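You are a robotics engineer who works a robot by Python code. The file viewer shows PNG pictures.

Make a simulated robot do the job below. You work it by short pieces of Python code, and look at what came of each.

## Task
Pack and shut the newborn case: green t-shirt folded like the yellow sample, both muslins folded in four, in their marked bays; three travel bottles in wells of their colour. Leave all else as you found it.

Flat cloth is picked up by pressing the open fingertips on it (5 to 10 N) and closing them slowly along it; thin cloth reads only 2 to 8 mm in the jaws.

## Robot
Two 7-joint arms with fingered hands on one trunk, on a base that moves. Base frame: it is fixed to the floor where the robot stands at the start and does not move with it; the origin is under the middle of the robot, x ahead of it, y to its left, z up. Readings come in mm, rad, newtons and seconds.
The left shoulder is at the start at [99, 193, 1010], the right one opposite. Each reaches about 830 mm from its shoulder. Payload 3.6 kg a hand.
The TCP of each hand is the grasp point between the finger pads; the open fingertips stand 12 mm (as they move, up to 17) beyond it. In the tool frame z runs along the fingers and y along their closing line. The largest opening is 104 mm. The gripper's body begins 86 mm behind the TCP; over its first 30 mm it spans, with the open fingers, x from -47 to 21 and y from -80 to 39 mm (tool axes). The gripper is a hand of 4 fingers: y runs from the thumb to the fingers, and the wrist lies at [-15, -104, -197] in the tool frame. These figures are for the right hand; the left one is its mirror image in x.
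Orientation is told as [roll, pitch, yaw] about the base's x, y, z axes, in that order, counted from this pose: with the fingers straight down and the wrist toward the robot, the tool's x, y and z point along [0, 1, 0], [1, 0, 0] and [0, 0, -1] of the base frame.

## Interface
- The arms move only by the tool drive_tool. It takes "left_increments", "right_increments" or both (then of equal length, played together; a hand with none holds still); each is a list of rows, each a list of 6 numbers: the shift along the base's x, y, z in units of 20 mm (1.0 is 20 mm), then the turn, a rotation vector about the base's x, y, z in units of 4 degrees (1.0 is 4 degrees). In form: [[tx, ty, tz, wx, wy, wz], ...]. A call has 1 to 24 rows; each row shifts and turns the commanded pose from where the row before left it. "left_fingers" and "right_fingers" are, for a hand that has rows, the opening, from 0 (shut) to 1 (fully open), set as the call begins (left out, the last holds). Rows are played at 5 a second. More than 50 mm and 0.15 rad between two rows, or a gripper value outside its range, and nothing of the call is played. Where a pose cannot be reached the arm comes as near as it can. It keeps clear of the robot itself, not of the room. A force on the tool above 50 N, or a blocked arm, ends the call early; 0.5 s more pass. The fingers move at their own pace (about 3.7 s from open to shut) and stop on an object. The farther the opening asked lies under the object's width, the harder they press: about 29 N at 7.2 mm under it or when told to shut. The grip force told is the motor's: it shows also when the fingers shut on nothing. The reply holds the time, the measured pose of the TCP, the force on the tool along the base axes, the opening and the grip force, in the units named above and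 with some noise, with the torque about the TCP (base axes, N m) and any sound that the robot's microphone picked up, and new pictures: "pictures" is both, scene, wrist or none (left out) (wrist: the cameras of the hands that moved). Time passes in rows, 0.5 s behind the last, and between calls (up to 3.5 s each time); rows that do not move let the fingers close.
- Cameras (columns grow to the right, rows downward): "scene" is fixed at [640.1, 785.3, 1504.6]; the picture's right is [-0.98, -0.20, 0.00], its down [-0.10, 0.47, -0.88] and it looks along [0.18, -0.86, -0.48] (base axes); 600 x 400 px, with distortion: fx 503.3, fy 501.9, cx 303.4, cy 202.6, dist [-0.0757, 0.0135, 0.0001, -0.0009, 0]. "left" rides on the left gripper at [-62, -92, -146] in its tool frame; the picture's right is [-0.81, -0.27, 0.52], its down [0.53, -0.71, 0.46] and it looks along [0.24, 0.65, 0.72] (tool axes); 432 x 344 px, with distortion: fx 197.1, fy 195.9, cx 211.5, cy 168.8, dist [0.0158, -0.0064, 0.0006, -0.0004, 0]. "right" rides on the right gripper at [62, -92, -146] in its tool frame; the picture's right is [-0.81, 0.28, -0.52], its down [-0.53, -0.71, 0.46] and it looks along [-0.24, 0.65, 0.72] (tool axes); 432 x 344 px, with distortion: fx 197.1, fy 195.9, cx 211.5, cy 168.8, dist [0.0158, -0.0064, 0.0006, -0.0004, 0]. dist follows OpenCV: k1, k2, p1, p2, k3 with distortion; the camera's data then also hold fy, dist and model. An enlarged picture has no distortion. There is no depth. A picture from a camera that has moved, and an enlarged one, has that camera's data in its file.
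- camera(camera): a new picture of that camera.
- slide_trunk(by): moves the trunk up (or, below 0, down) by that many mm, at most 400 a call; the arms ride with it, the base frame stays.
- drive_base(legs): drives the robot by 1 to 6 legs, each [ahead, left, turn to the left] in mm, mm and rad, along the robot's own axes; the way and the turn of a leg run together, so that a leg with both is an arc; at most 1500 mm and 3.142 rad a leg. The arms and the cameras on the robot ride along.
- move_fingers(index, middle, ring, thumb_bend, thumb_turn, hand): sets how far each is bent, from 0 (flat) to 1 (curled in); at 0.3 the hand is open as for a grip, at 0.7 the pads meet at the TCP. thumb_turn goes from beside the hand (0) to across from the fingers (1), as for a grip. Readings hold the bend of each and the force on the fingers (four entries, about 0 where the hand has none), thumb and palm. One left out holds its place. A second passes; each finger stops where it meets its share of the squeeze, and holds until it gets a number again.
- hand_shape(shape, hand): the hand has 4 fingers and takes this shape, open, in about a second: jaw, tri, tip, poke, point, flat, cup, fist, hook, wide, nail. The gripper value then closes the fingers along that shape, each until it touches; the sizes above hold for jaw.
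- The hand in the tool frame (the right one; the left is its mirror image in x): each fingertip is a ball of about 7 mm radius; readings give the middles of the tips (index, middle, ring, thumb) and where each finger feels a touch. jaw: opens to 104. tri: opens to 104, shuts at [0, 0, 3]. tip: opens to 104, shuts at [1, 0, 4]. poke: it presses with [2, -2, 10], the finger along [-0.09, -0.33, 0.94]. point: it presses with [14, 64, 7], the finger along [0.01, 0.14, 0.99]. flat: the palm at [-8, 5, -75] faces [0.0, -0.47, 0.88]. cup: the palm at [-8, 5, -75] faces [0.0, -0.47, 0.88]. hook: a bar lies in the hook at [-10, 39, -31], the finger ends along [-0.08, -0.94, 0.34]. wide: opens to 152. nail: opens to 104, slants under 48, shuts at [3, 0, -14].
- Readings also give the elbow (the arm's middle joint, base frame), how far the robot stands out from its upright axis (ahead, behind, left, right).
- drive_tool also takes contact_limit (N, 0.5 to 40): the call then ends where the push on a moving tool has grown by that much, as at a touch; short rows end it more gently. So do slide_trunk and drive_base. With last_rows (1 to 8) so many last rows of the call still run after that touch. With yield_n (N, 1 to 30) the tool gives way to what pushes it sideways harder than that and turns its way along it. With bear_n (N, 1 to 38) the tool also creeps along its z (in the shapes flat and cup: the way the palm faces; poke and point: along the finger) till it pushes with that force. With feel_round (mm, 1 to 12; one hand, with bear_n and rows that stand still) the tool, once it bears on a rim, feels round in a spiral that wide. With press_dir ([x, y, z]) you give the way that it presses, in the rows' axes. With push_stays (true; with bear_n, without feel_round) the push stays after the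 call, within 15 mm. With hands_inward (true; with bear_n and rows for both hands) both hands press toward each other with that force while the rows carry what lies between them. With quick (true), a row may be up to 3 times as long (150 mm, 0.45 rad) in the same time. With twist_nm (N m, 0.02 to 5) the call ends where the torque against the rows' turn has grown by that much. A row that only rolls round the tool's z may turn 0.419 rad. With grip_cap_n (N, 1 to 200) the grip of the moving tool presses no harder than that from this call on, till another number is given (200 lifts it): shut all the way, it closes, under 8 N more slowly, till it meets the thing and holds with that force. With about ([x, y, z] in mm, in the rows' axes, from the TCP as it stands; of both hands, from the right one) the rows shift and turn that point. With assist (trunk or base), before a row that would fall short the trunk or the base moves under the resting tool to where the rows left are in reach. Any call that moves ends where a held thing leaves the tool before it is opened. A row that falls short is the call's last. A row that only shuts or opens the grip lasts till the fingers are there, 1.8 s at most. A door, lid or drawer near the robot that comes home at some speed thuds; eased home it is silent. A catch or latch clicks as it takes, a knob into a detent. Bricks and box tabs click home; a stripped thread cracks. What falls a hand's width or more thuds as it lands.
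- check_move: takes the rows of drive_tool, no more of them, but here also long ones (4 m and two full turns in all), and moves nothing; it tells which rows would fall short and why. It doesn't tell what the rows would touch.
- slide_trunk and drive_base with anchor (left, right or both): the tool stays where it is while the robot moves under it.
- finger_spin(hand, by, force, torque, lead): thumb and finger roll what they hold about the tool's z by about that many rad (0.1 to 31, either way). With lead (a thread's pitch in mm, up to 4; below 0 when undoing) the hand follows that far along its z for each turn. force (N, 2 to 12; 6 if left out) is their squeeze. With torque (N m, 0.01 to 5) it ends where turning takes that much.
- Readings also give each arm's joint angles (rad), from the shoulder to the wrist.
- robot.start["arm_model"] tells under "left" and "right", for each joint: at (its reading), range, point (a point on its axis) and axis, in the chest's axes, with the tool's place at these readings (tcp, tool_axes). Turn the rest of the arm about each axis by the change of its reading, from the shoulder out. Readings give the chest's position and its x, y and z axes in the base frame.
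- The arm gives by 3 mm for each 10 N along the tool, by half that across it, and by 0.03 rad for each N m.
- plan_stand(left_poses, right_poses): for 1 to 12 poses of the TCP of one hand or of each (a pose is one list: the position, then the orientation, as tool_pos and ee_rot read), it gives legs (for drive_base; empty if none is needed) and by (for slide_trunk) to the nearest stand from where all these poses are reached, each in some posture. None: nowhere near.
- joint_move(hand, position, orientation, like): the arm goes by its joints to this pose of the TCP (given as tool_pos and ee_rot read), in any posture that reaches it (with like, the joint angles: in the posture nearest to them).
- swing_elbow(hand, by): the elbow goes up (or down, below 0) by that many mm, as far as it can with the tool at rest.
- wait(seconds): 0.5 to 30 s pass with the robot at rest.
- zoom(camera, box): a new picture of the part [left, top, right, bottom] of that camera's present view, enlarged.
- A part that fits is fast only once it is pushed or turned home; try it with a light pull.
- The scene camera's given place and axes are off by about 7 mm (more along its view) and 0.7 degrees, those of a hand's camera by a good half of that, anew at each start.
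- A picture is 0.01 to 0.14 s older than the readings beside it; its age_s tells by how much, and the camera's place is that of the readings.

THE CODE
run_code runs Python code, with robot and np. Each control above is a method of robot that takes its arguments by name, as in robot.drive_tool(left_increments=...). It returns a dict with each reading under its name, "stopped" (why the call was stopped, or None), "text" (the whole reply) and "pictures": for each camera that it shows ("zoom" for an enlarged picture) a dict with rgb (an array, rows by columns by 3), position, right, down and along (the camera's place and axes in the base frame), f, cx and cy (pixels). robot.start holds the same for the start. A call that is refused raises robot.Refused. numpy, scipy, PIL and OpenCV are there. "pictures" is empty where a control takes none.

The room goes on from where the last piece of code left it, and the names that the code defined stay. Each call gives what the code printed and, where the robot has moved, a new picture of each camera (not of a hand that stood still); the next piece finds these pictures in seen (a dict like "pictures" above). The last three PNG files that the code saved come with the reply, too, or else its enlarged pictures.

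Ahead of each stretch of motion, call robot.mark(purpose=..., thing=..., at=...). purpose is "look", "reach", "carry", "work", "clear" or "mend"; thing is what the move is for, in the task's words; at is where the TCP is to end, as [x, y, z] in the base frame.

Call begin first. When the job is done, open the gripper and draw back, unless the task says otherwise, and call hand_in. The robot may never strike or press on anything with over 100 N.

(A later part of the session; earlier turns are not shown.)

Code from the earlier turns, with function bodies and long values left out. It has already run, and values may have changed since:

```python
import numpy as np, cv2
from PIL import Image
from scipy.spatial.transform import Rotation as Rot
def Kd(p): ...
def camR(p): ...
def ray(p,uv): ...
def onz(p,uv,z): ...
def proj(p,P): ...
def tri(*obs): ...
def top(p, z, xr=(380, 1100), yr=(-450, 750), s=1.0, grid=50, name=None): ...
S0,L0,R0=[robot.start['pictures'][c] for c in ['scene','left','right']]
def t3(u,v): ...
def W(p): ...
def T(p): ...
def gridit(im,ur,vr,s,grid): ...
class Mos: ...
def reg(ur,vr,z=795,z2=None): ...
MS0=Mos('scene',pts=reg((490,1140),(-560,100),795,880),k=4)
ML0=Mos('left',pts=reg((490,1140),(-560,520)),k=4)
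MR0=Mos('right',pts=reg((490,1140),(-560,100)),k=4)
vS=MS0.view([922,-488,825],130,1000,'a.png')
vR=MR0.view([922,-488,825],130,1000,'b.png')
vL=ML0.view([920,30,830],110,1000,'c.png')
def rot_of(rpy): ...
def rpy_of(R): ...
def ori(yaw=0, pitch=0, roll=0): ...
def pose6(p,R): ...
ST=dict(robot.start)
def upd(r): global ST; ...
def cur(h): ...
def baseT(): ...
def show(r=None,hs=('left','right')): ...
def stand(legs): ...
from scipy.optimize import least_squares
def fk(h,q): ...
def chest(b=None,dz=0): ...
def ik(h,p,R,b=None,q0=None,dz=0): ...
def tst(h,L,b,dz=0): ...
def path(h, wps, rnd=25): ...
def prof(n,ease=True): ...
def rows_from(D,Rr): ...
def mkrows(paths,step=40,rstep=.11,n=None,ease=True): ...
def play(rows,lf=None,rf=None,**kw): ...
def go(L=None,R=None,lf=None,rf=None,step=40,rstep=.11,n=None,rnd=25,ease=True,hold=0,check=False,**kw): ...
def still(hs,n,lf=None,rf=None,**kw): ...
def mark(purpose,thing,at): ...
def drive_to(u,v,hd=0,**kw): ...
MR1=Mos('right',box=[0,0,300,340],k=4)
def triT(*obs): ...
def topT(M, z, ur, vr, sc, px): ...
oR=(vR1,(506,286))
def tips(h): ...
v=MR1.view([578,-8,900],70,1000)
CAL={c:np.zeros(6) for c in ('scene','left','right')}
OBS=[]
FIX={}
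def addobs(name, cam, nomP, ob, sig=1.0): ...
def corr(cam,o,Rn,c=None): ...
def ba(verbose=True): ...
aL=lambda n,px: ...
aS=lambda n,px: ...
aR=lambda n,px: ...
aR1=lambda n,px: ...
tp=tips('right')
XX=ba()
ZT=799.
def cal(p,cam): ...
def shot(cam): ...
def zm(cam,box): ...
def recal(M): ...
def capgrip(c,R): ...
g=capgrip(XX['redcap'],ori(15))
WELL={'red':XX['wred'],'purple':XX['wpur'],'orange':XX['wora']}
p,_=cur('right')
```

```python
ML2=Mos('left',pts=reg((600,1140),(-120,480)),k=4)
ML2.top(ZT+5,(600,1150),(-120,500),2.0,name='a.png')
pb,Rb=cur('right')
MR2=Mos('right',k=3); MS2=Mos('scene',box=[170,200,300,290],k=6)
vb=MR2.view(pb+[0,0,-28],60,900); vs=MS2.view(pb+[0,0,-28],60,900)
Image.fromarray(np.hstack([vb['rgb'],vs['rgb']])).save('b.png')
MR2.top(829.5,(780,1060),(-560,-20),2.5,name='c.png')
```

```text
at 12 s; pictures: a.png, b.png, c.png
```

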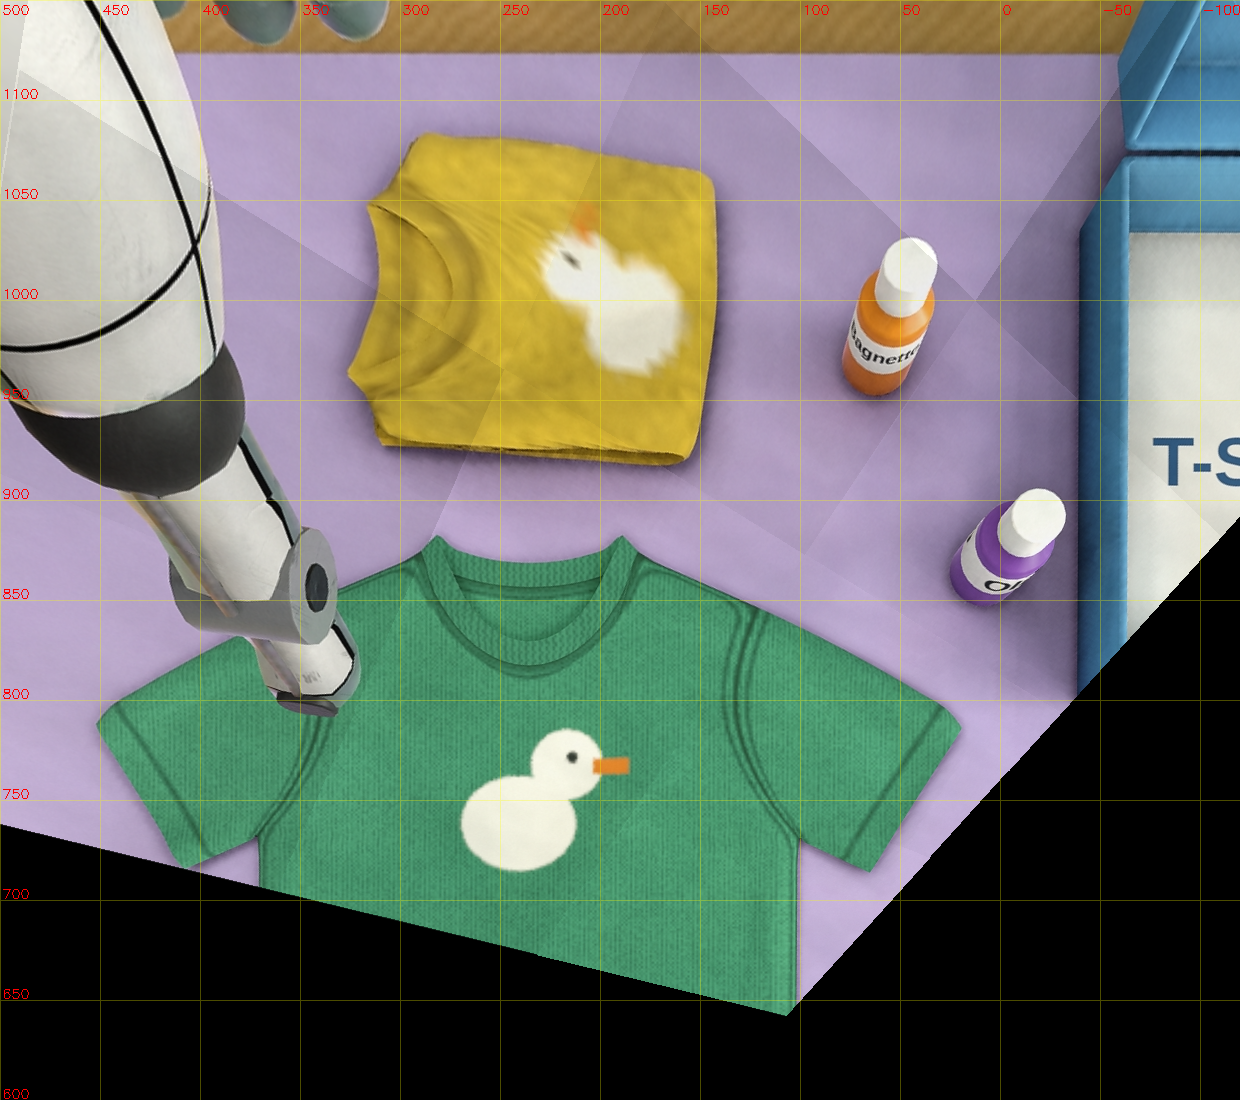

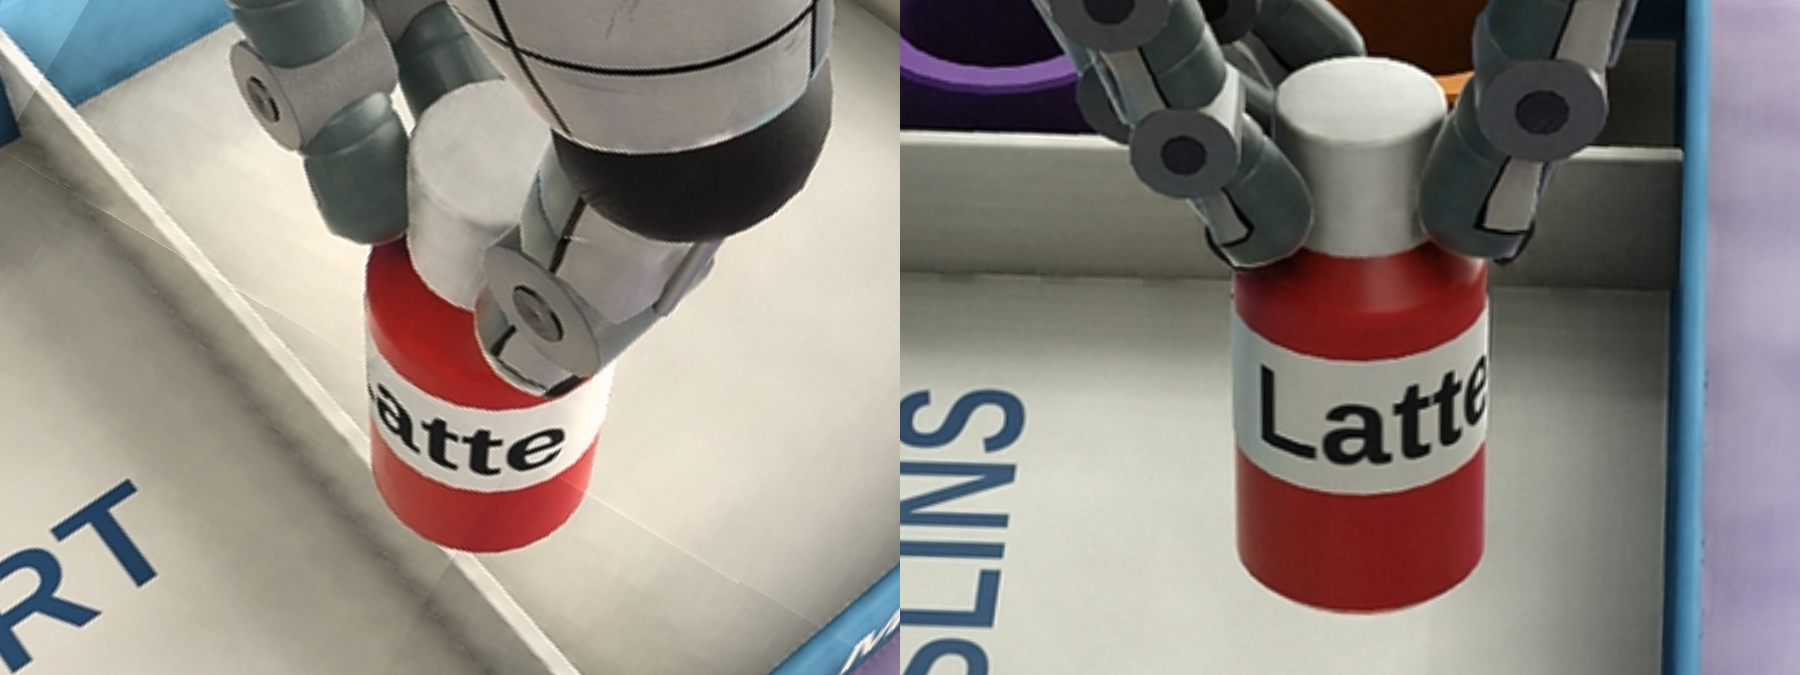

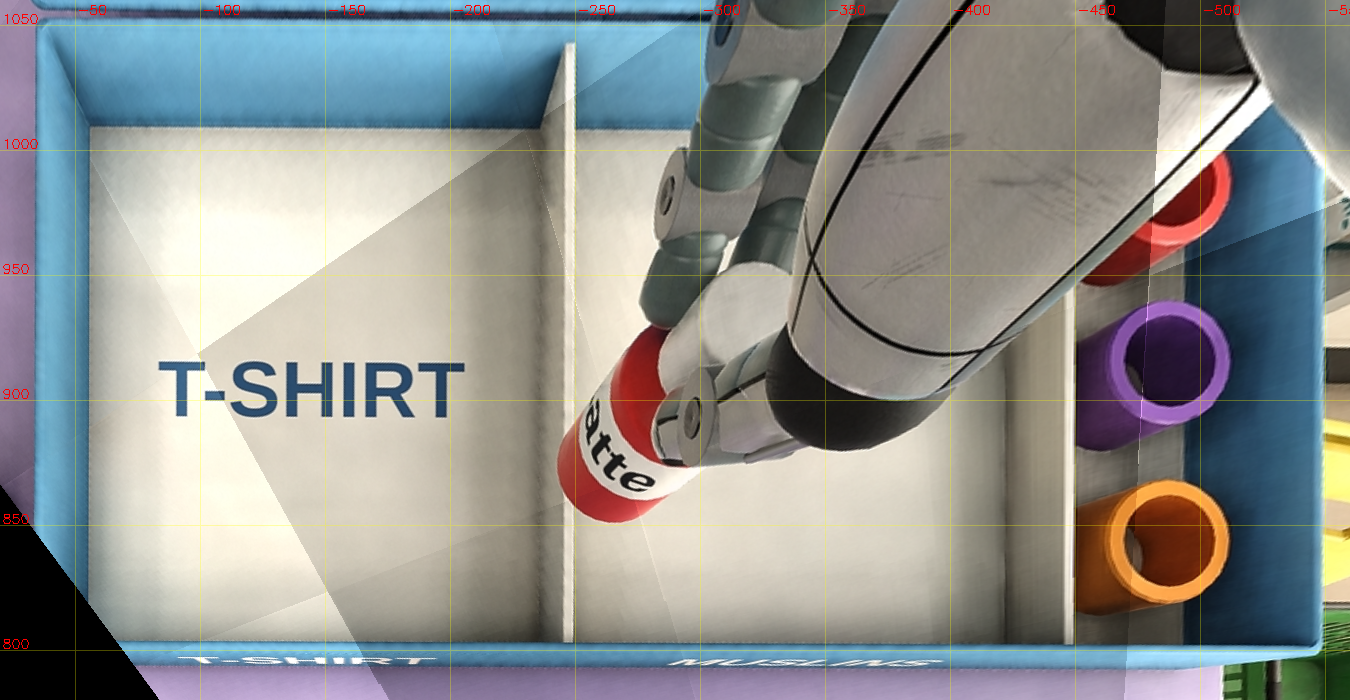

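```python
def fitcirc(obs,c0,r=None,z=None):
    def f(x):
        out=[]
        zz=x[2] if z is None else z; rr=x[3] if r is None else r
        for p,pts in obs:
            for uv in pts:
                q=T(onz(p,uv,zz)); out.append(np.hypot(q[0]-x[0],q[1]-x[1])-rr)
        return np.r_[out,1e-3*(x[2]-c0[2]),1e-3*(x[3]-16)]
    s=least_squares(f,np.r_[c0,16.]); return s.x.round(2),s.fun.round(1)
c,e=fitcirc([(vb,[(376,497),(400,530),(440,549),(480,553),(530,545),(570,520),(591,480)]),(vs,[(340,555),(360,586),(400,605),(460,613),(520,605),(565,583),(582,555)])],pb+[0,0,-65])
print(c,e); off=Rb.T@W(c[:3]-pb); print('offset in tool',off.round(1))
Rw=ori(-12)
tgt=np.array([987.3,-487.4,829.5+8])-T(Rw@off); print(tgt)
go(R=[(tgt+[-30,20,45],None),(tgt,Rw)],check=True)
tst('right',[(list(tgt),(-12,)),(list(tgt-[0,0,36]),(-12,))],baseT())
```

```text
[ 844.36 -238.88  899.57   17.11] [ 0.3  0.4 -0.2 -0.7 -0.3  0.2  0.3 -0.4  0.2  0.1 -0.1  0.1  0.4 -0.1
  0.   0. ]
offset in tool [-5.5 -0.9 64.7]
[ 989.29389478 -482.18619935  902.20028934]
10 rows: every row is in reach
right fingertips at the last pose, as now bent (base frame): [[1086.0, -216.0, 898.0], [1091.0, -233.0, 898.0], [1085.0, -250.0, 901.0], [1060.0, -224.0, 899.0]]
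[np.float64(989.2938947838401), np.float64(-482.186199345777), np.float64(902.2002893354465)] (-12,) err 0.0 q [ 2.3   0.9  -1.36  0.95 -1.85  1.19 -2.88] elb [ 603. -457. 1032.] minmarg 0.12 6
[np.float64(989.2938947838401), np.float64(-482.186199345777), np.float64(866.2002893354465)] (-12,) err 0.0 q [ 2.23  0.93 -1.37  0.99 -1.86  1.12 -2.85] elb [ 599. -462. 1017.] minmarg 0.15 6
at 12 s; pictures: scene
```

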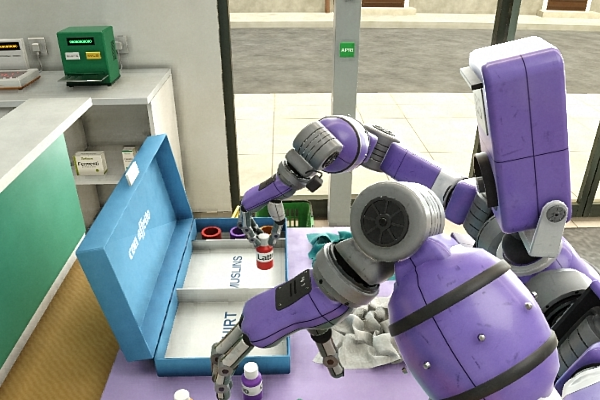

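```python
ct,e=fitcirc([(vb,[(411,160),(420,120),(450,93),(490,80),(425,200),(460,217),(500,215)]),(vs,[(375,102),(400,70),(460,57),(520,70),(546,100),(520,132),(460,146),(400,132)])],pb+[0,0,7])
print(ct,e); offt=Rb.T@W(ct[:3]-pb); print('cap top in tool',offt.round(1))
ax=(off-offt)/np.linalg.norm(off-offt); print(ax,np.degrees(np.arccos(ax[2])))
def upright(R,ax):
    a=R@ax; w=np.cross(a,[0,0,-1.]); return Rot.from_rotvec(w).as_matrix()@R
Rw=upright(ori(-12),ax)
tgt=np.array([987.3,-487.4,829.5+7])-T(Rw@off); print(tgt)
r=go(R=[(tgt+[-20,15,45],None),(tgt,Rw)],rnd=35)
def checkwell(name):
    w=WELL[name]; p,R=cur('right')
    a=Mos('right',pts=reg((w[0]-40,w[0]+40),(w[1]-40,w[1]+40),820,880),k=4).view(w+[0,0,15],50,800)
    b=Mos('scene',pts=reg((w[0]-40,w[0]+40),(w[1]-40,w[1]+40),820,880),k=6).view(w+[0,0,15],50,800)
    ims=[]
    for v in (a,b):
        im=v['rgb'].copy(); t=np.linspace(0,2*np.pi,60)
        for c,rr,col in [(w,18.3,(0,255,0)),(p+T(R@off),16.7,(0,255,255))]:
            for uv in proj(v,W(c+np.stack([rr*np.cos(t),rr*np.sin(t),0*t],1))): cv2.circle(im,tuple(uv.round().astype(int)),1,col,-1)
        ims.append(im)
    Image.fromarray(np.hstack(ims)).save('a.png'); return a,b
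va,vb2=checkwell('red')
```

```text
[ 844.92 -241.43  968.97   11.  ] [-0.1  0.1  0.3  0.5  0.6 -0.2 -1.7 -0.3 -0.5 -0.4  0.2  0.8  0.5  0.4
 -0.1 -0.  -0. ]
cap top in tool [-7.7  0.2 -4.7]
[ 0.03079529 -0.01549214  0.99940565] 1.9755224960475433
[ 988.72850565 -480.03191042  901.0054835 ]
right p [ 988.6 -480.6  901.6] yaw/pitch/roll [-12.1   0.9  -1.5] F [ 0.2  0.3 -0.1] open 12.5 grip 9.7 ff [4.6, 5.4, 0.0, 0.0, 8.1, 0.0] elb [ 600. -459. 1032.]
t 14.4 base [287.7 -36.5   0.4]
  > right joints allow a turn about the tool's z of: [1.222, 0.0]
at 14 s; pictures: scene, right, a.png
```

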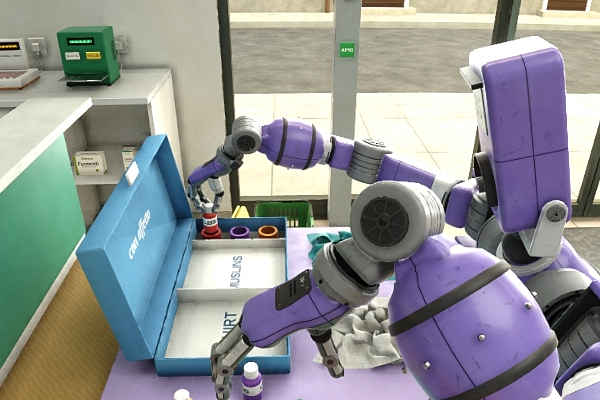

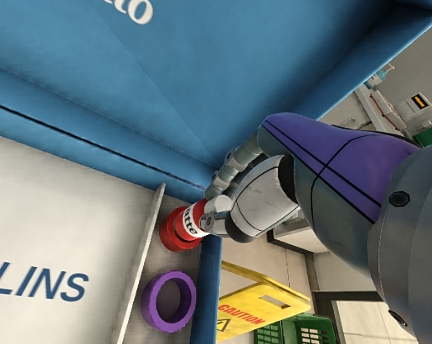

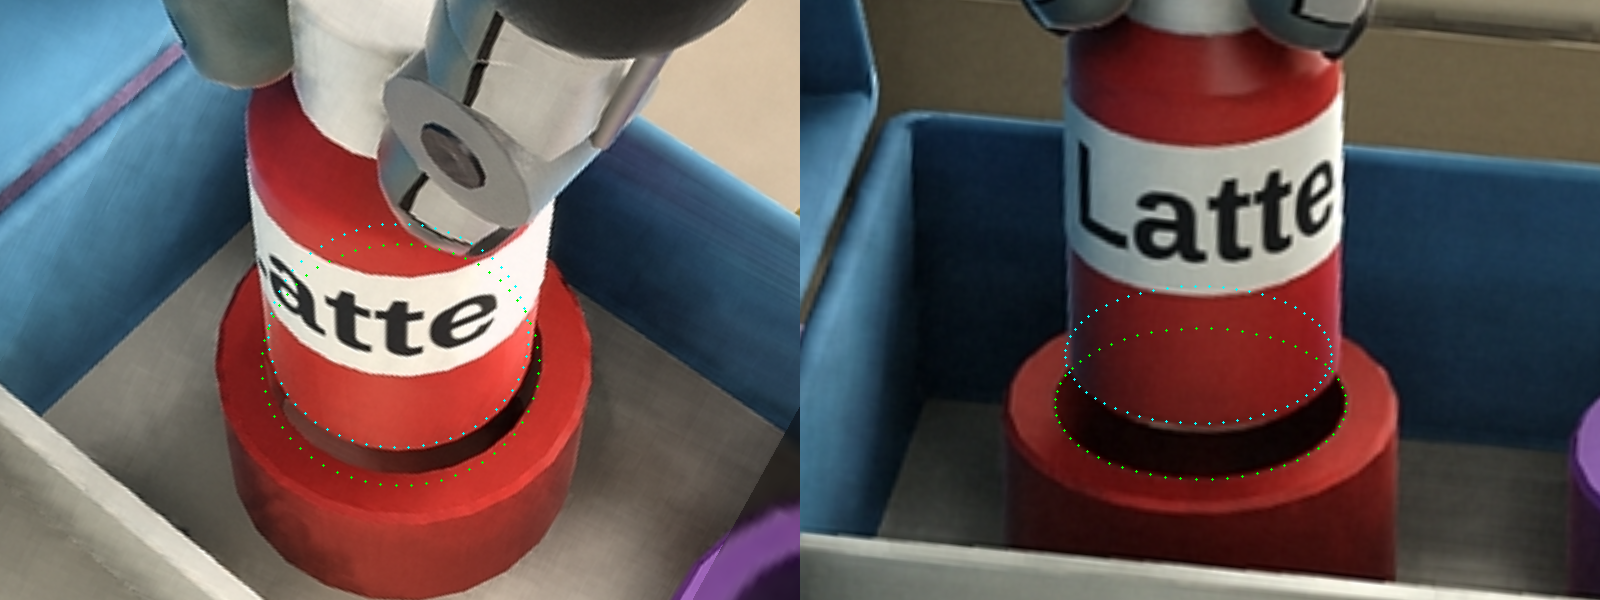

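```python
p,R=cur('right')
r=go(R=[(p+[.8,-.7,-5],None),(p+[.8,-.7,-38],R)],step=6,ease=False,contact_limit=4)
print('bottle bottom',(cur('right')[0]+T(cur('right')[1]@off)).round(1))
```

```text
STOPPED: stopped in row 7 (right hand): the force on the tool changed by as much as was asked; the commanded pose now lies on the row's line, as far along as the tool got
right p [ 989.5 -480.6  869.4] yaw/pitch/roll [-12.1   0.9  -1.6] F [-0.   0.3  0.3] open 12.9 grip 11.6 ff [6.1, 6.6, 0.0, 0.0, 10.2, 0.0] elb [ 597. -464. 1018.]
t 16.7 base [287.7 -36.5   0.4]
  > right joints allow a turn about the tool's z of: [1.222, 0.0]
  > stopped in row 7 (right hand): the force on the tool changed by as much as was asked; the commanded pose now lies on the row's line, as far along as the tool got
bottle bottom [ 988.1 -487.8  804.9]
at 17 s; pictures: scene, right
```

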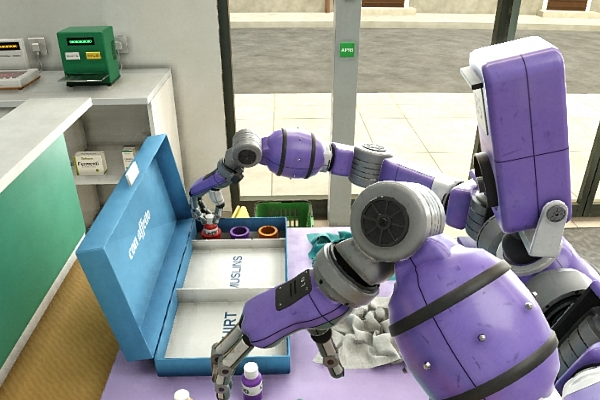

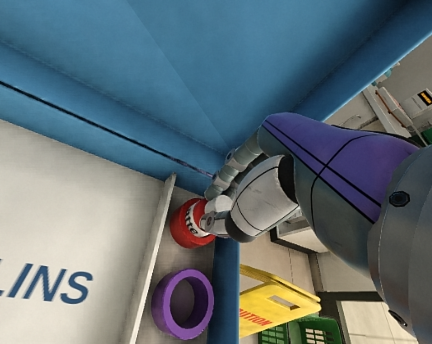

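```python
for n,px in [('purcap',(1038,514)),('oracap',(910,264))]:
    ob=topT(ML2,804,(600,1150),(-120,500),2.0,px); print(n,T(onz(*ob,871.5)).round(1),XX[n].round(1)); addobs(n,'left',ML2.base,ob)
for n,px in [('slvR',(962,728)),('slvR2',(869,872)),('pitR',(801,840)),('colR',(622,535)),('eye',(572,757))]:
    addobs(n,'left',ML2.base,topT(ML2,804,(600,1150),(-120,500),2.0,px))
XX=ba(False); print(XX['purcap'],XX['oracap'],CAL)
p,R=cur('right')
mark('clear','red travel bottle',p+[0,0,45])
r=still(['right'],2,rf=42)
def capgrip(c,R): return np.array([c[0],c[1],865.5])+T(R@np.array([3.,0,0]))
g=capgrip(XX['purcap'],ori(15))
mark('reach','purple travel bottle',g)
r=go(R=[(p+[-3,0,50],R),(g+[0,-50,65],None),(g+[0,0,30],ori(15))],rf=50,rnd=30)
```

```text
purcap [865.4   8.1 871.5] [863.5   7.8 871.6]
oracap [970.7  62.1 871.5] [968.7  61.1 872.2]
[865.17837487   7.79647031 870.88335365] [970.43609212  61.65799603 871.6804232 ] {'scene': array([ 2.16841629,  2.22774956, -2.44742638, -0.16910926, -0.31842153,
        0.31515334]), 'left': array([ 3.31973091, -0.27022695, -2.1610212 ,  0.03244005,  0.16743934,
       -0.09136665]), 'right': array([-3.02713626,  1.42768393,  1.35930134,  0.17856717, -0.16732195,
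       -0.1388971 ])}
right p [ 989.6 -480.6  869.3] yaw/pitch/roll [-12.1   0.9  -1.6] F [-0.1  0.2  0.2] open 41.4 grip 0.0 ff [0.1, 0.0, 0.0, 0.0, 0.1, 0.0] elb [ 597. -464. 1018.]
t 18.4 base [287.7 -36.5   0.4]
  > right joints allow a turn about the tool's z of: [1.222, 0.0]
right p [863.9  11.1 895.4] yaw/pitch/roll [14.9  0.1 -0.1] F [-0.1  0.1  0.5] open 48.3 grip 0.0 ff [0.1, 0.0, 0.0, 0.1, 0.0, 0.1] elb [ 690. -305. 1044.]
t 22.1 base [287.7 -36.5   0.4]
  > right joints allow a turn about the tool's z of: [1.92, -0.698]
at 22 s; pictures: scene, right
```

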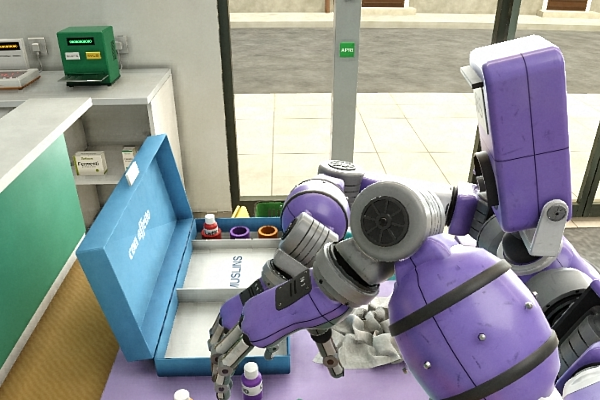

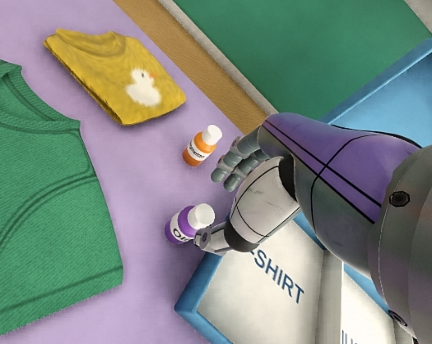

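```python
MR3=Mos('right',box=[30,15,260,270],k=4)
v=MR3.view([865,8,850],50,800); im=v['rgb'].copy(); t=np.linspace(0,2*np.pi,40)
def ring(im,v,c,rr,col=(0,255,0)):
    for uv in proj(v,W(np.array(c)+np.stack([rr*np.cos(t),rr*np.sin(t),0*t],1))): cv2.circle(im,tuple(uv.round().astype(int)),1,col,-1)
ring(im,v,XX['purcap'],11.5); ring(im,v,np.r_[XX['purcap'][:2],800],16.7)
v2=MR3.view([970,62,840],50,800); im2=v2['rgb'].copy(); ring(im2,v2,XX['oracap'],11.5); ring(im2,v2,np.r_[XX['oracap'][:2],800],16.7)
Image.fromarray(np.hstack([im,im2])).save('a.png')
vy=MR3.view([1000,230,810],130,1200,'b.png')
```

```text
at 22 s; pictures: a.png, b.png
```

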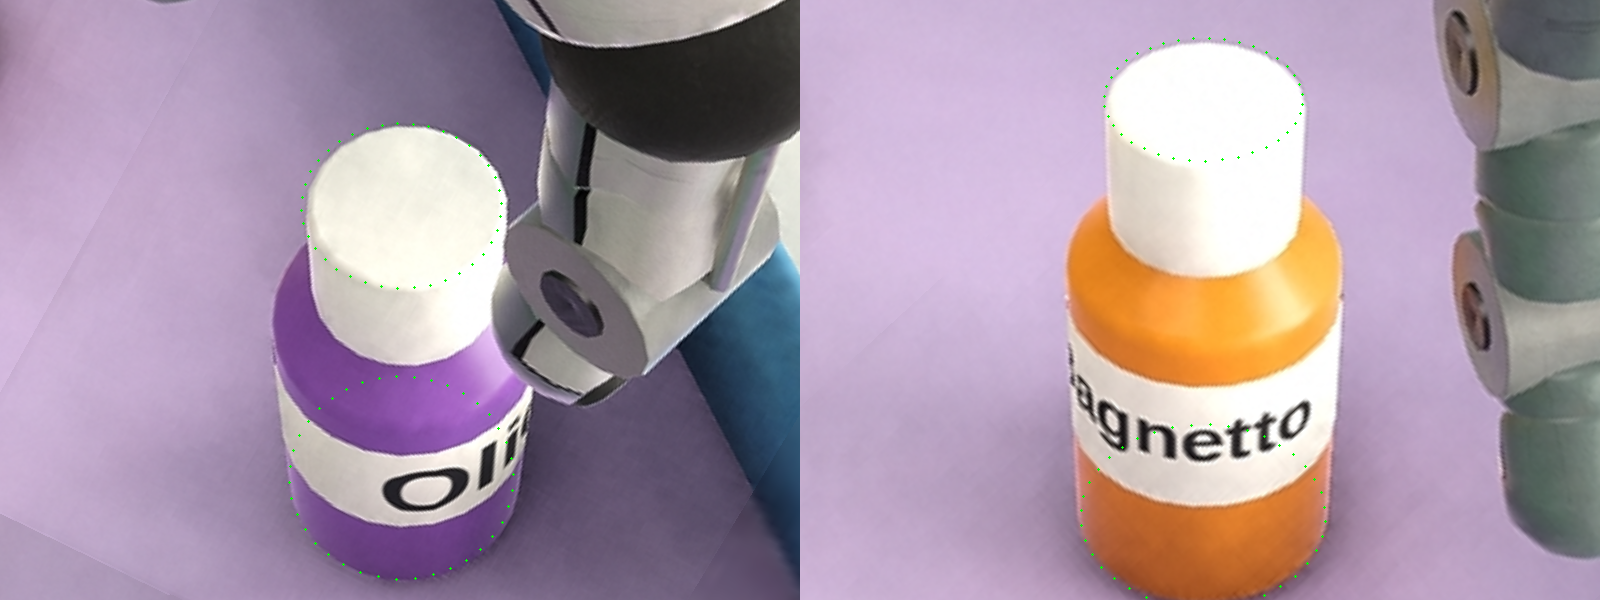

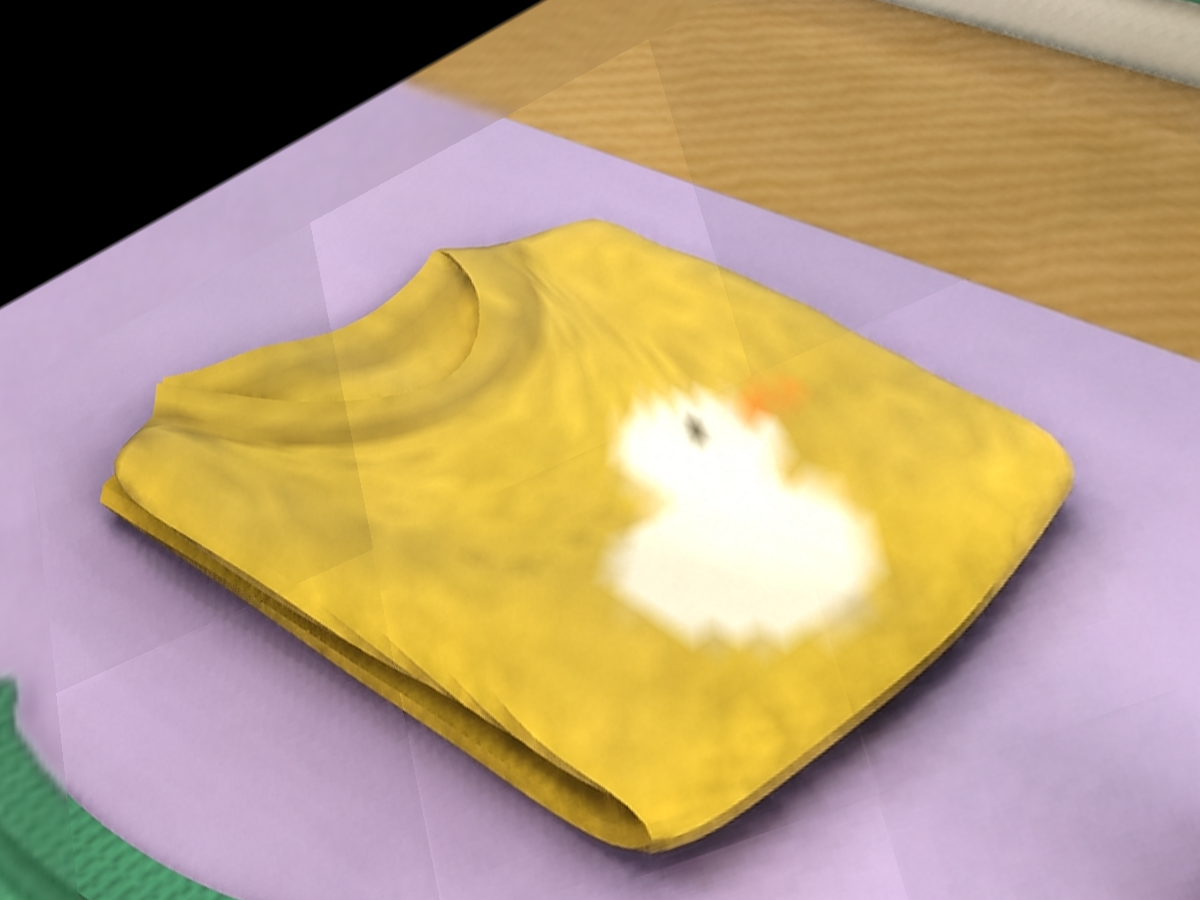

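```python
g=capgrip(XX['purcap']+[-.3,-.6,0],ori(15))
r=go(R=[(g,ori(15))],step=14)
r=still(['right'],4,rf=0,grip_cap_n=14)
print(ST['right_fingertips'])
WELL['purple']=np.array([915.9,-487.9,830.5]); WELL['orange']=np.array([843.8,-487.7,830.5])
p,R=cur('right'); off=np.array([-4.,-1.,65.7])
Rw=ori(-12); tgt=WELL['purple']+[0,0,8]-T(Rw@off)
mark('carry','purple travel bottle',tgt-[0,0,34])
r=go(R=[(p+[0,0,80],ori(13)),(tgt+[0,10,42],None),(tgt,Rw)],rnd=30)
va,vb2=checkwell('purple')
```

```text
right p [863.8  10.2 865.4] yaw/pitch/roll [15.3 -0.1  0. ] F [-0.5  0.2 -0.2] open 48.3 grip 0.1 ff [0.0, 0.0, 0.0, 0.1, 0.0, 0.0] elb [ 690. -309. 1028.]
t 23.1 base [287.7 -36.5   0.4]
  > right joints allow a turn about the tool's z of: [1.92, -0.698]
right p [863.7  10.3 865.5] yaw/pitch/roll [15.3 -0.1  0. ] F [-0.3  0.1  0.1] open 12.9 grip 9.9 ff [4.9, 4.7, 0.1, 0.0, 9.5, 0.0] elb [ 690. -308. 1028.]
t 25.4 base [287.7 -36.5   0.4]
  > right joints allow a turn about the tool's z of: [1.92, -0.698]
[[6.0, 14.3, 3.8], [-12.4, 13.3, 5.5], [-26.8, 8.3, 1.4], [0.4, -16.4, 3.5]]
right p [ 917.3 -484.3  905. ] yaw/pitch/roll [-12.2  -0.1  -0.2] F [-0.2  0.4 -0.4] open 12.9 grip 10.4 ff [6.0, 5.9, 0.0, 0.1, 9.8, 0.1] elb [ 536. -506. 1021.]
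t 29.3 base [287.7 -36.5   0.4]
  > right joints allow a turn about the tool's z of: [1.92, -0.175]
at 29 s; pictures: scene, right, a.png
```

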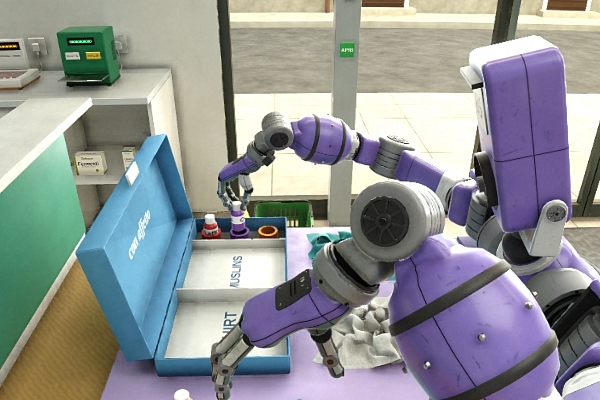

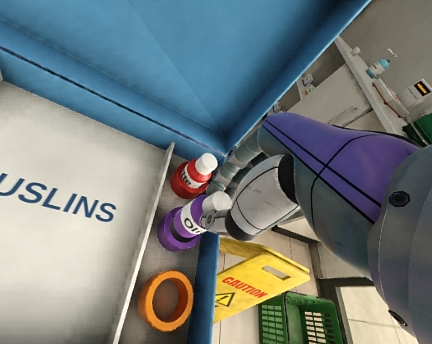

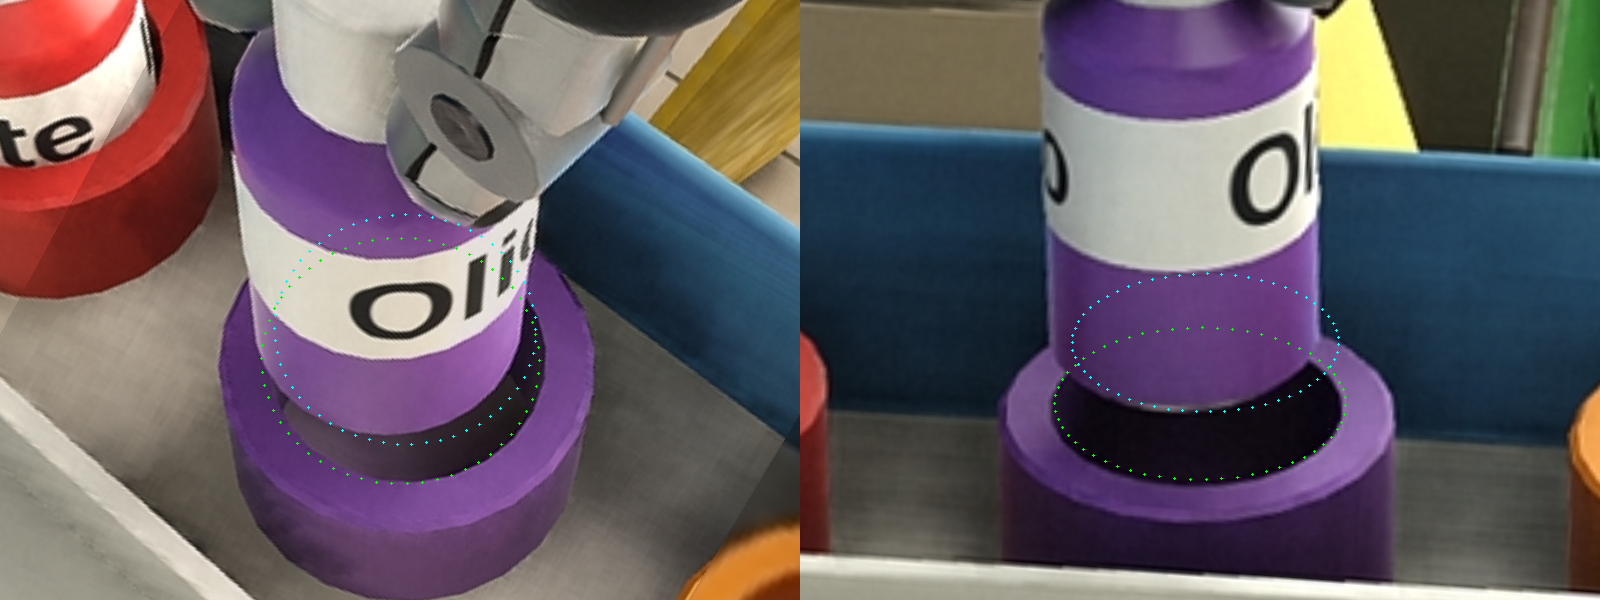

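```python
cb,e=fitcirc([(va,[(258,345),(285,392),(330,423),(388,434),(445,424),(495,390),(520,345)]),(vb2,[(256,355),(285,385),(330,403),(388,410),(450,403),(495,382),(518,355)])],WELL['purple']+[0,0,8]); print(cb,e)
cw,e=fitcirc([(va,[(272,400),(300,445),(350,474),(410,482),(470,467),(520,425),(544,360)]),(vb2,[(254,410),(280,450),(330,476),(400,486),(470,476),(520,450),(543,410)])],WELL['purple']); print(cw,e)
d=cw[:2]-cb[:2]; print(d)
assert np.abs(d).max()<3.5
p,R=cur('right')
r=go(R=[(p+[d[0],d[1],-4],None),(p+[d[0],d[1],-38],R)],step=6,rnd=2,ease=False,contact_limit=4)
print('bottle bottom',(cur('right')[0]+T(cur('right')[1]@off)).round(1))
```

```text
[ 917.51 -487.7   839.82   16.93] [ 0.3  0.1 -0.1 -0.2 -0.1  0.   0.2 -0.1 -0.1 -0.1  0.   0.3  0.  -0.1
  0.   0. ]
[ 916.05 -488.65  829.2    18.33] [ 0.   0.3  0.1 -0.1 -0.1 -0.   0.4 -0.  -0.3  0.   0.2  0.1 -0.2 -0.3
 -0.   0. ]
[-1.46 -0.95]
STOPPED: stopped in row 7 (right hand): the force on the tool changed by as much as was asked; the commanded pose now lies on the row's line, as far along as the tool got
right p [ 916.3 -485.1  869.5] yaw/pitch/roll [-12.2  -0.1  -0.2] F [-0.2 -0.1  0.6] open 12.9 grip 13.6 ff [6.8, 7.8, 0.1, 0.0, 12.7, 0.0] elb [ 529. -509. 1014.]
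t 31.7 base [287.7 -36.5   0.4]
  > right joints allow a turn about the tool's z of: [1.92, -0.175]
  > stopped in row 7 (right hand): the force on the tool changed by as much as was asked; the commanded pose now lies on the row's line, as far along as the tool got
bottle bottom [ 914.3 -488.9  803.8]
at 32 s; pictures: scene, right
```

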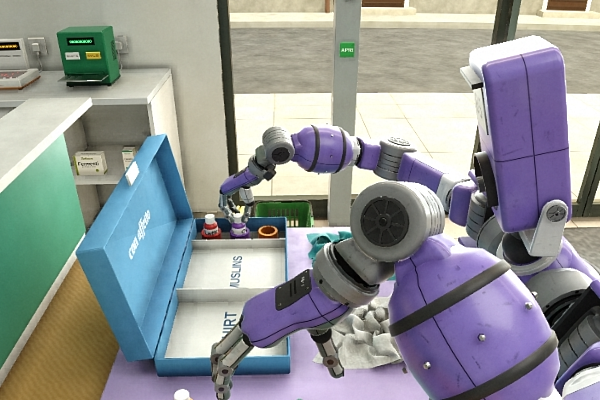

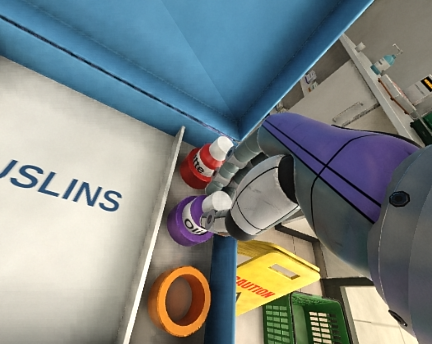

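```python
p,R=cur('right')
mark('clear','purple travel bottle',p+[0,0,45])
r=still(['right'],2,rf=40)
g=capgrip(XX['oracap']+[-.2,-.2,0],ori(20))
mark('reach','orange travel bottle',g)
r=go(R=[(p+[-3,0,50],R),(g+[-8,-50,60],None),(g+[0,0,32],ori(20)),(g,ori(20))],rf=50,rnd=25)
p,R=cur('right'); print('err',(p-g).round(1))
assert not r['stopped'] and np.linalg.norm(p-g)<3
r=still(['right'],4,rf=0,grip_cap_n=14)
print(ST['right_fingertips'])
assert ST['right_opening']>9
off=np.array([-4.,0.5,65.7]); WELL['orange']=np.array([844,-488.3,829.5])
Rw=ori(-12); tgt=WELL['orange']+[0,0,9]-T(Rw@off)
mark('carry','orange travel bottle',tgt-[0,0,34])
r=go(R=[(p+[-3,0,80],ori(18)),(tgt+[0,10,42],None),(tgt,Rw)],rnd=30)
va,vb2=checkwell('orange')
```

```text
right p [ 916.4 -485.   869.2] yaw/pitch/roll [-12.2  -0.1  -0.2] F [-0.2 -0.1  0.3] open 40.3 grip 0.0 ff [0.0, 0.0, 0.0, 0.1, 0.0, 0.0] elb [ 529. -509. 1014.]
t 33.3 base [287.7 -36.5   0.4]
  > right joints allow a turn about the tool's z of: [1.92, -0.175]
right p [968.6  64.8 864.9] yaw/pitch/roll [20.1 -0.   0. ] F [0.  0.4 0. ] open 48.6 grip 0.0 ff [0.0, 0.1, 0.0, 0.0, 0.0, 0.0] elb [ 700. -213. 1023.]
t 37.3 base [287.7 -36.5   0.4]
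  > right joints allow a turn about the tool's z of: [0.873, -0.349]
err [-0.6  0.5 -0.6]
right p [968.6  64.4 865.4] yaw/pitch/roll [20.  -0.   0.1] F [-0.1  0.1  0. ] open 15.6 grip 10.2 ff [6.1, 4.7, 0.1, 0.1, 9.4, 0.0] elb [ 700. -213. 1023.]
t 39.7 base [287.7 -36.5   0.4]
  > right joints allow a turn about the tool's z of: [0.873, -0.349]
[[6.2, 14.3, 4.0], [-11.0, 13.9, 4.2], [-27.8, 7.1, 0.0], [1.1, -16.6, 3.7]]
right p [ 844.5 -483.9  904.1] yaw/pitch/roll [-11.8   0.1  -0.2] F [-0.1  0.  -0.5] open 14.1 grip 9.7 ff [5.7, 5.6, 0.0, 0.0, 9.4, 0.0] elb [ 468. -533. 1019.]
t 43.9 base [287.7 -36.5   0.4]
  > right joints allow a turn about the tool's z of: [2.443, -0.175]
at 44 s; pictures: scene, right, a.png
```

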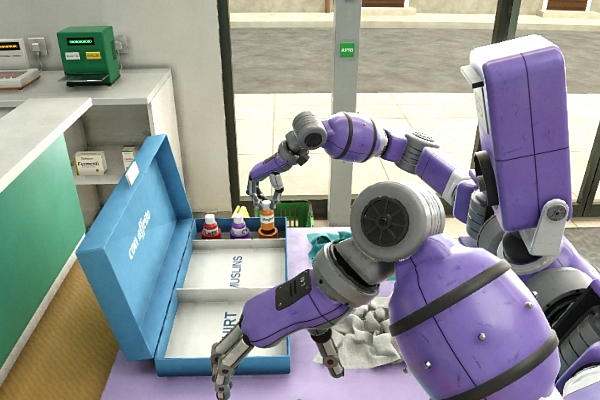

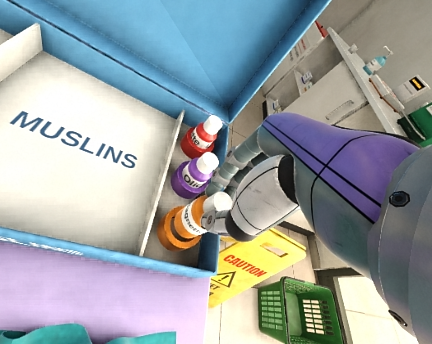

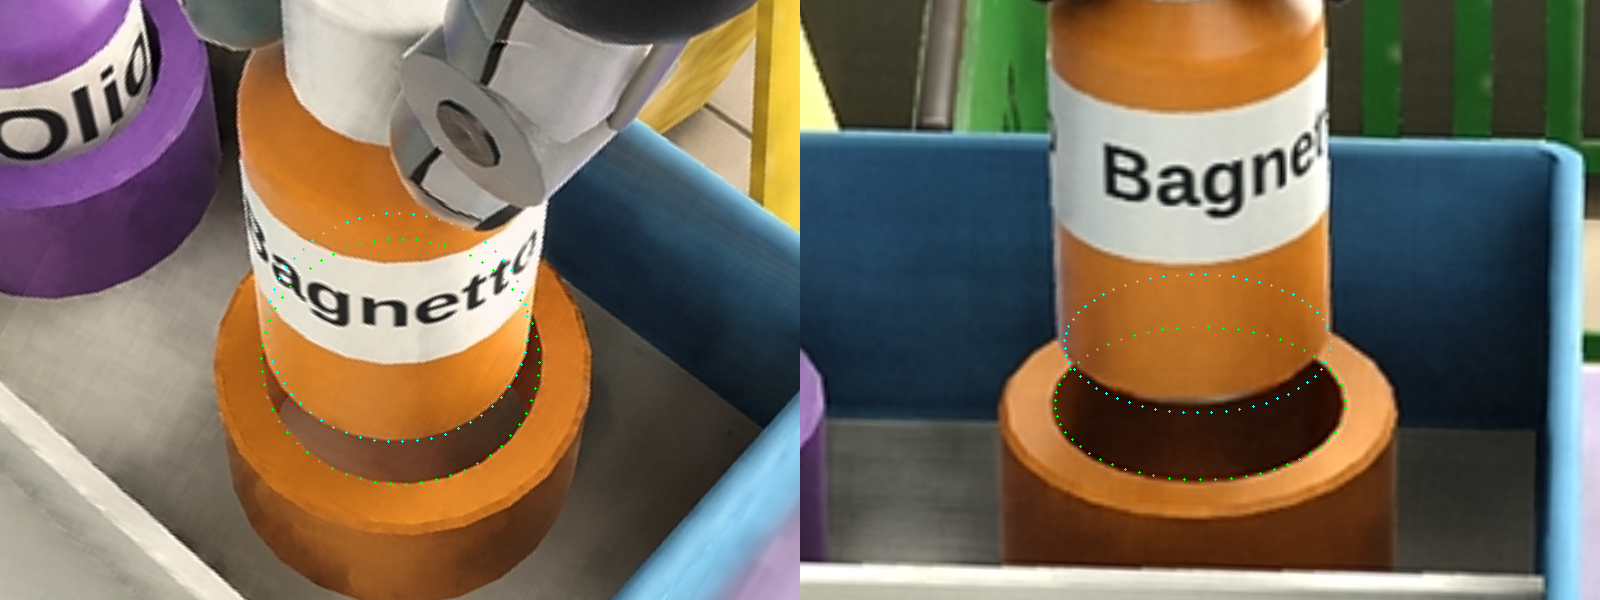

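```python
p,R=cur('right'); d=[-.6,-.5]
r=go(R=[(p+[d[0],d[1],-4],None),(p+[d[0],d[1],-37.5],R)],step=6,rnd=2,ease=False,contact_limit=4)
print('bottle bottom',(cur('right')[0]+T(cur('right')[1]@off)).round(1))
```

```text
STOPPED: stopped in row 7 (right hand): the force on the tool changed by as much as was asked; the commanded pose now lies on the row's line, as far along as the tool got
right p [ 844.3 -483.8  869.1] yaw/pitch/roll [-11.7   0.1  -0.2] F [-0.3  0.2  0.1] open 14.8 grip 12.7 ff [5.6, 6.4, 0.0, 0.0, 11.5, 0.1] elb [ 460. -534. 1013.]
t 46.3 base [287.7 -36.5   0.4]
  > right joints allow a turn about the tool's z of: [2.618, -0.175]
  > stopped in row 7 (right hand): the force on the tool changed by as much as was asked; the commanded pose now lies on the row's line, as far along as the tool got
bottle bottom [ 844.  -488.1  803.4]
at 46 s; pictures: scene, right
```

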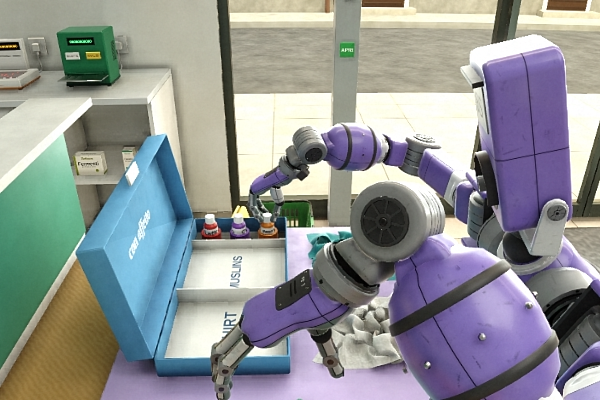

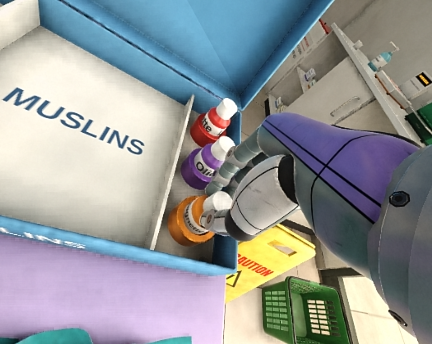

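```python
a=MR1.top(0,(-300,1000),(-500,1500),.6,100); b=ML0.top(0,(-300,1000),(-500,1500),.6,100)
Image.fromarray(np.vstack([a,b])).save('a.png')
for b_ in [(100,235,0),(130,235,0)]:
  print(b_)
  tst('right',[([555,125,815],(0,)),([550,125,1000],(0,20)),([545,125,1175],(0,40)),([700,125,1000],(0,15)),([880,125,825],(0,0))],b_)
  tst('left',[([555,345,815],(0,)),([550,345,1000],(0,20)),([545,345,1175],(0,40)),([700,345,1000],(0,15)),([880,345,825],(0,0))],b_)
```

```text
(100, 235, 0)
[555, 125, 815] (0,) err 0.0 q [ 2.04  0.85 -1.37  2.44 -2.25  1.68 -1.65] elb [ 422. -176.  975.] minmarg 0.07 3
[550, 125, 1000] (0, 20) err 4.5 q [ 2.48  0.81 -1.17  2.49 -2.    1.85 -1.62] elb [ 421. -167. 1083.] minmarg 0.02 3
[545, 125, 1175] (0, 40) err 0.0 q [ 2.79  0.75 -1.03  2.33 -2.01  1.9  -1.79] elb [ 397. -154. 1156.] minmarg 0.11 5
[700, 125, 1000] (0, 15) err 0.0 q [ 2.4   0.71 -1.28  1.94 -2.15  1.56 -1.99] elb [ 447. -143. 1065.] minmarg 0.45 5
[880, 125, 825] (0, 0) err 0.0 q [ 2.16  0.22 -1.34  0.73 -2.1   1.11 -2.59] elb [509.  -0. 999.] minmarg 0.41 6
[555, 345, 815] (0,) err 0.0 q [ 2.11  0.88 -1.45  2.45  0.91 -1.63  1.52] elb [420. 647. 991.] minmarg 0.07 3
[550, 345, 1000] (0, 20) err 5.8 q [ 2.44  0.81 -1.13  2.49  1.14 -1.87  1.5 ] elb [ 424.  634. 1075.] minmarg 0.02 3
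[545, 345, 1175] (0, 40) err 0.0 q [ 2.76  0.75 -0.99  2.33  1.12 -1.92  1.33] elb [ 402.  620. 1150.] minmarg 0.09 5
[700, 345, 1000] (0, 15) err 0.0 q [ 2.37  0.72 -1.24  1.95  0.98 -1.58  1.13] elb [ 448.  610. 1058.] minmarg 0.43 5
[880, 345, 825] (0, 0) err 0.0 q [ 2.15  0.23 -1.31  0.74  1.02 -1.12  0.55] elb [509. 470. 997.] minmarg 0.64 1
(130, 235, 0)
[555, 125, 815] (0,) err 12.1 q [ 2.22  0.85 -1.55  2.49 -2.18  1.63 -1.52] elb [ 456. -175. 1011.] minmarg 0.02 3
[550, 125, 1000] (0, 20) err 22.3 q [ 2.92  0.83 -1.54  2.49 -1.8   1.63 -1.49] elb [ 405. -171. 1161.] minmarg 0.02 3
[545, 125, 1175] (0, 40) err 0.0 q [ 2.95  0.79 -1.1   2.37 -1.87  1.87 -1.7 ] elb [ 398. -162. 1180.] minmarg 0.02 0
[700, 125, 1000] (0, 15) err 0.0 q [ 2.52  0.77 -1.4   2.05 -2.07  1.54 -1.89] elb [ 460. -155. 1088.] minmarg 0.45 0
[880, 125, 825] (0, 0) err 0.0 q [ 2.2   0.36 -1.49  1.02 -2.05  1.12 -2.4 ] elb [ 530.  -43. 1008.] minmarg 0.6 6
[555, 345, 815] (0,) err 13.7 q [ 1.97  0.84 -1.29  2.49  0.91 -1.76  1.5 ] elb [453. 639. 962.] minmarg 0.02 3
[550, 345, 1000] (0, 20) err 23.7 q [ 2.43  0.74 -1.03  2.49  1.23 -1.99  1.53] elb [ 467.  619. 1078.] minmarg 0.02 3
[545, 345, 1175] (0, 40) err 0.0 q [ 2.81  0.74 -0.94  2.38  1.22 -1.99  1.39] elb [ 426.  618. 1162.] minmarg 0.02 5
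[700, 345, 1000] (0, 15) err 0.0 q [ 2.39  0.76 -1.23  2.06  1.01 -1.63  1.2 ] elb [ 471.  619. 1061.] minmarg 0.38 5
[880, 345, 825] (0, 0) err 0.0 q [ 2.14  0.37 -1.35  1.04  1.   -1.18  0.71] elb [530. 511. 992.] minmarg 0.77 1
at 46 s; pictures: a.png
```

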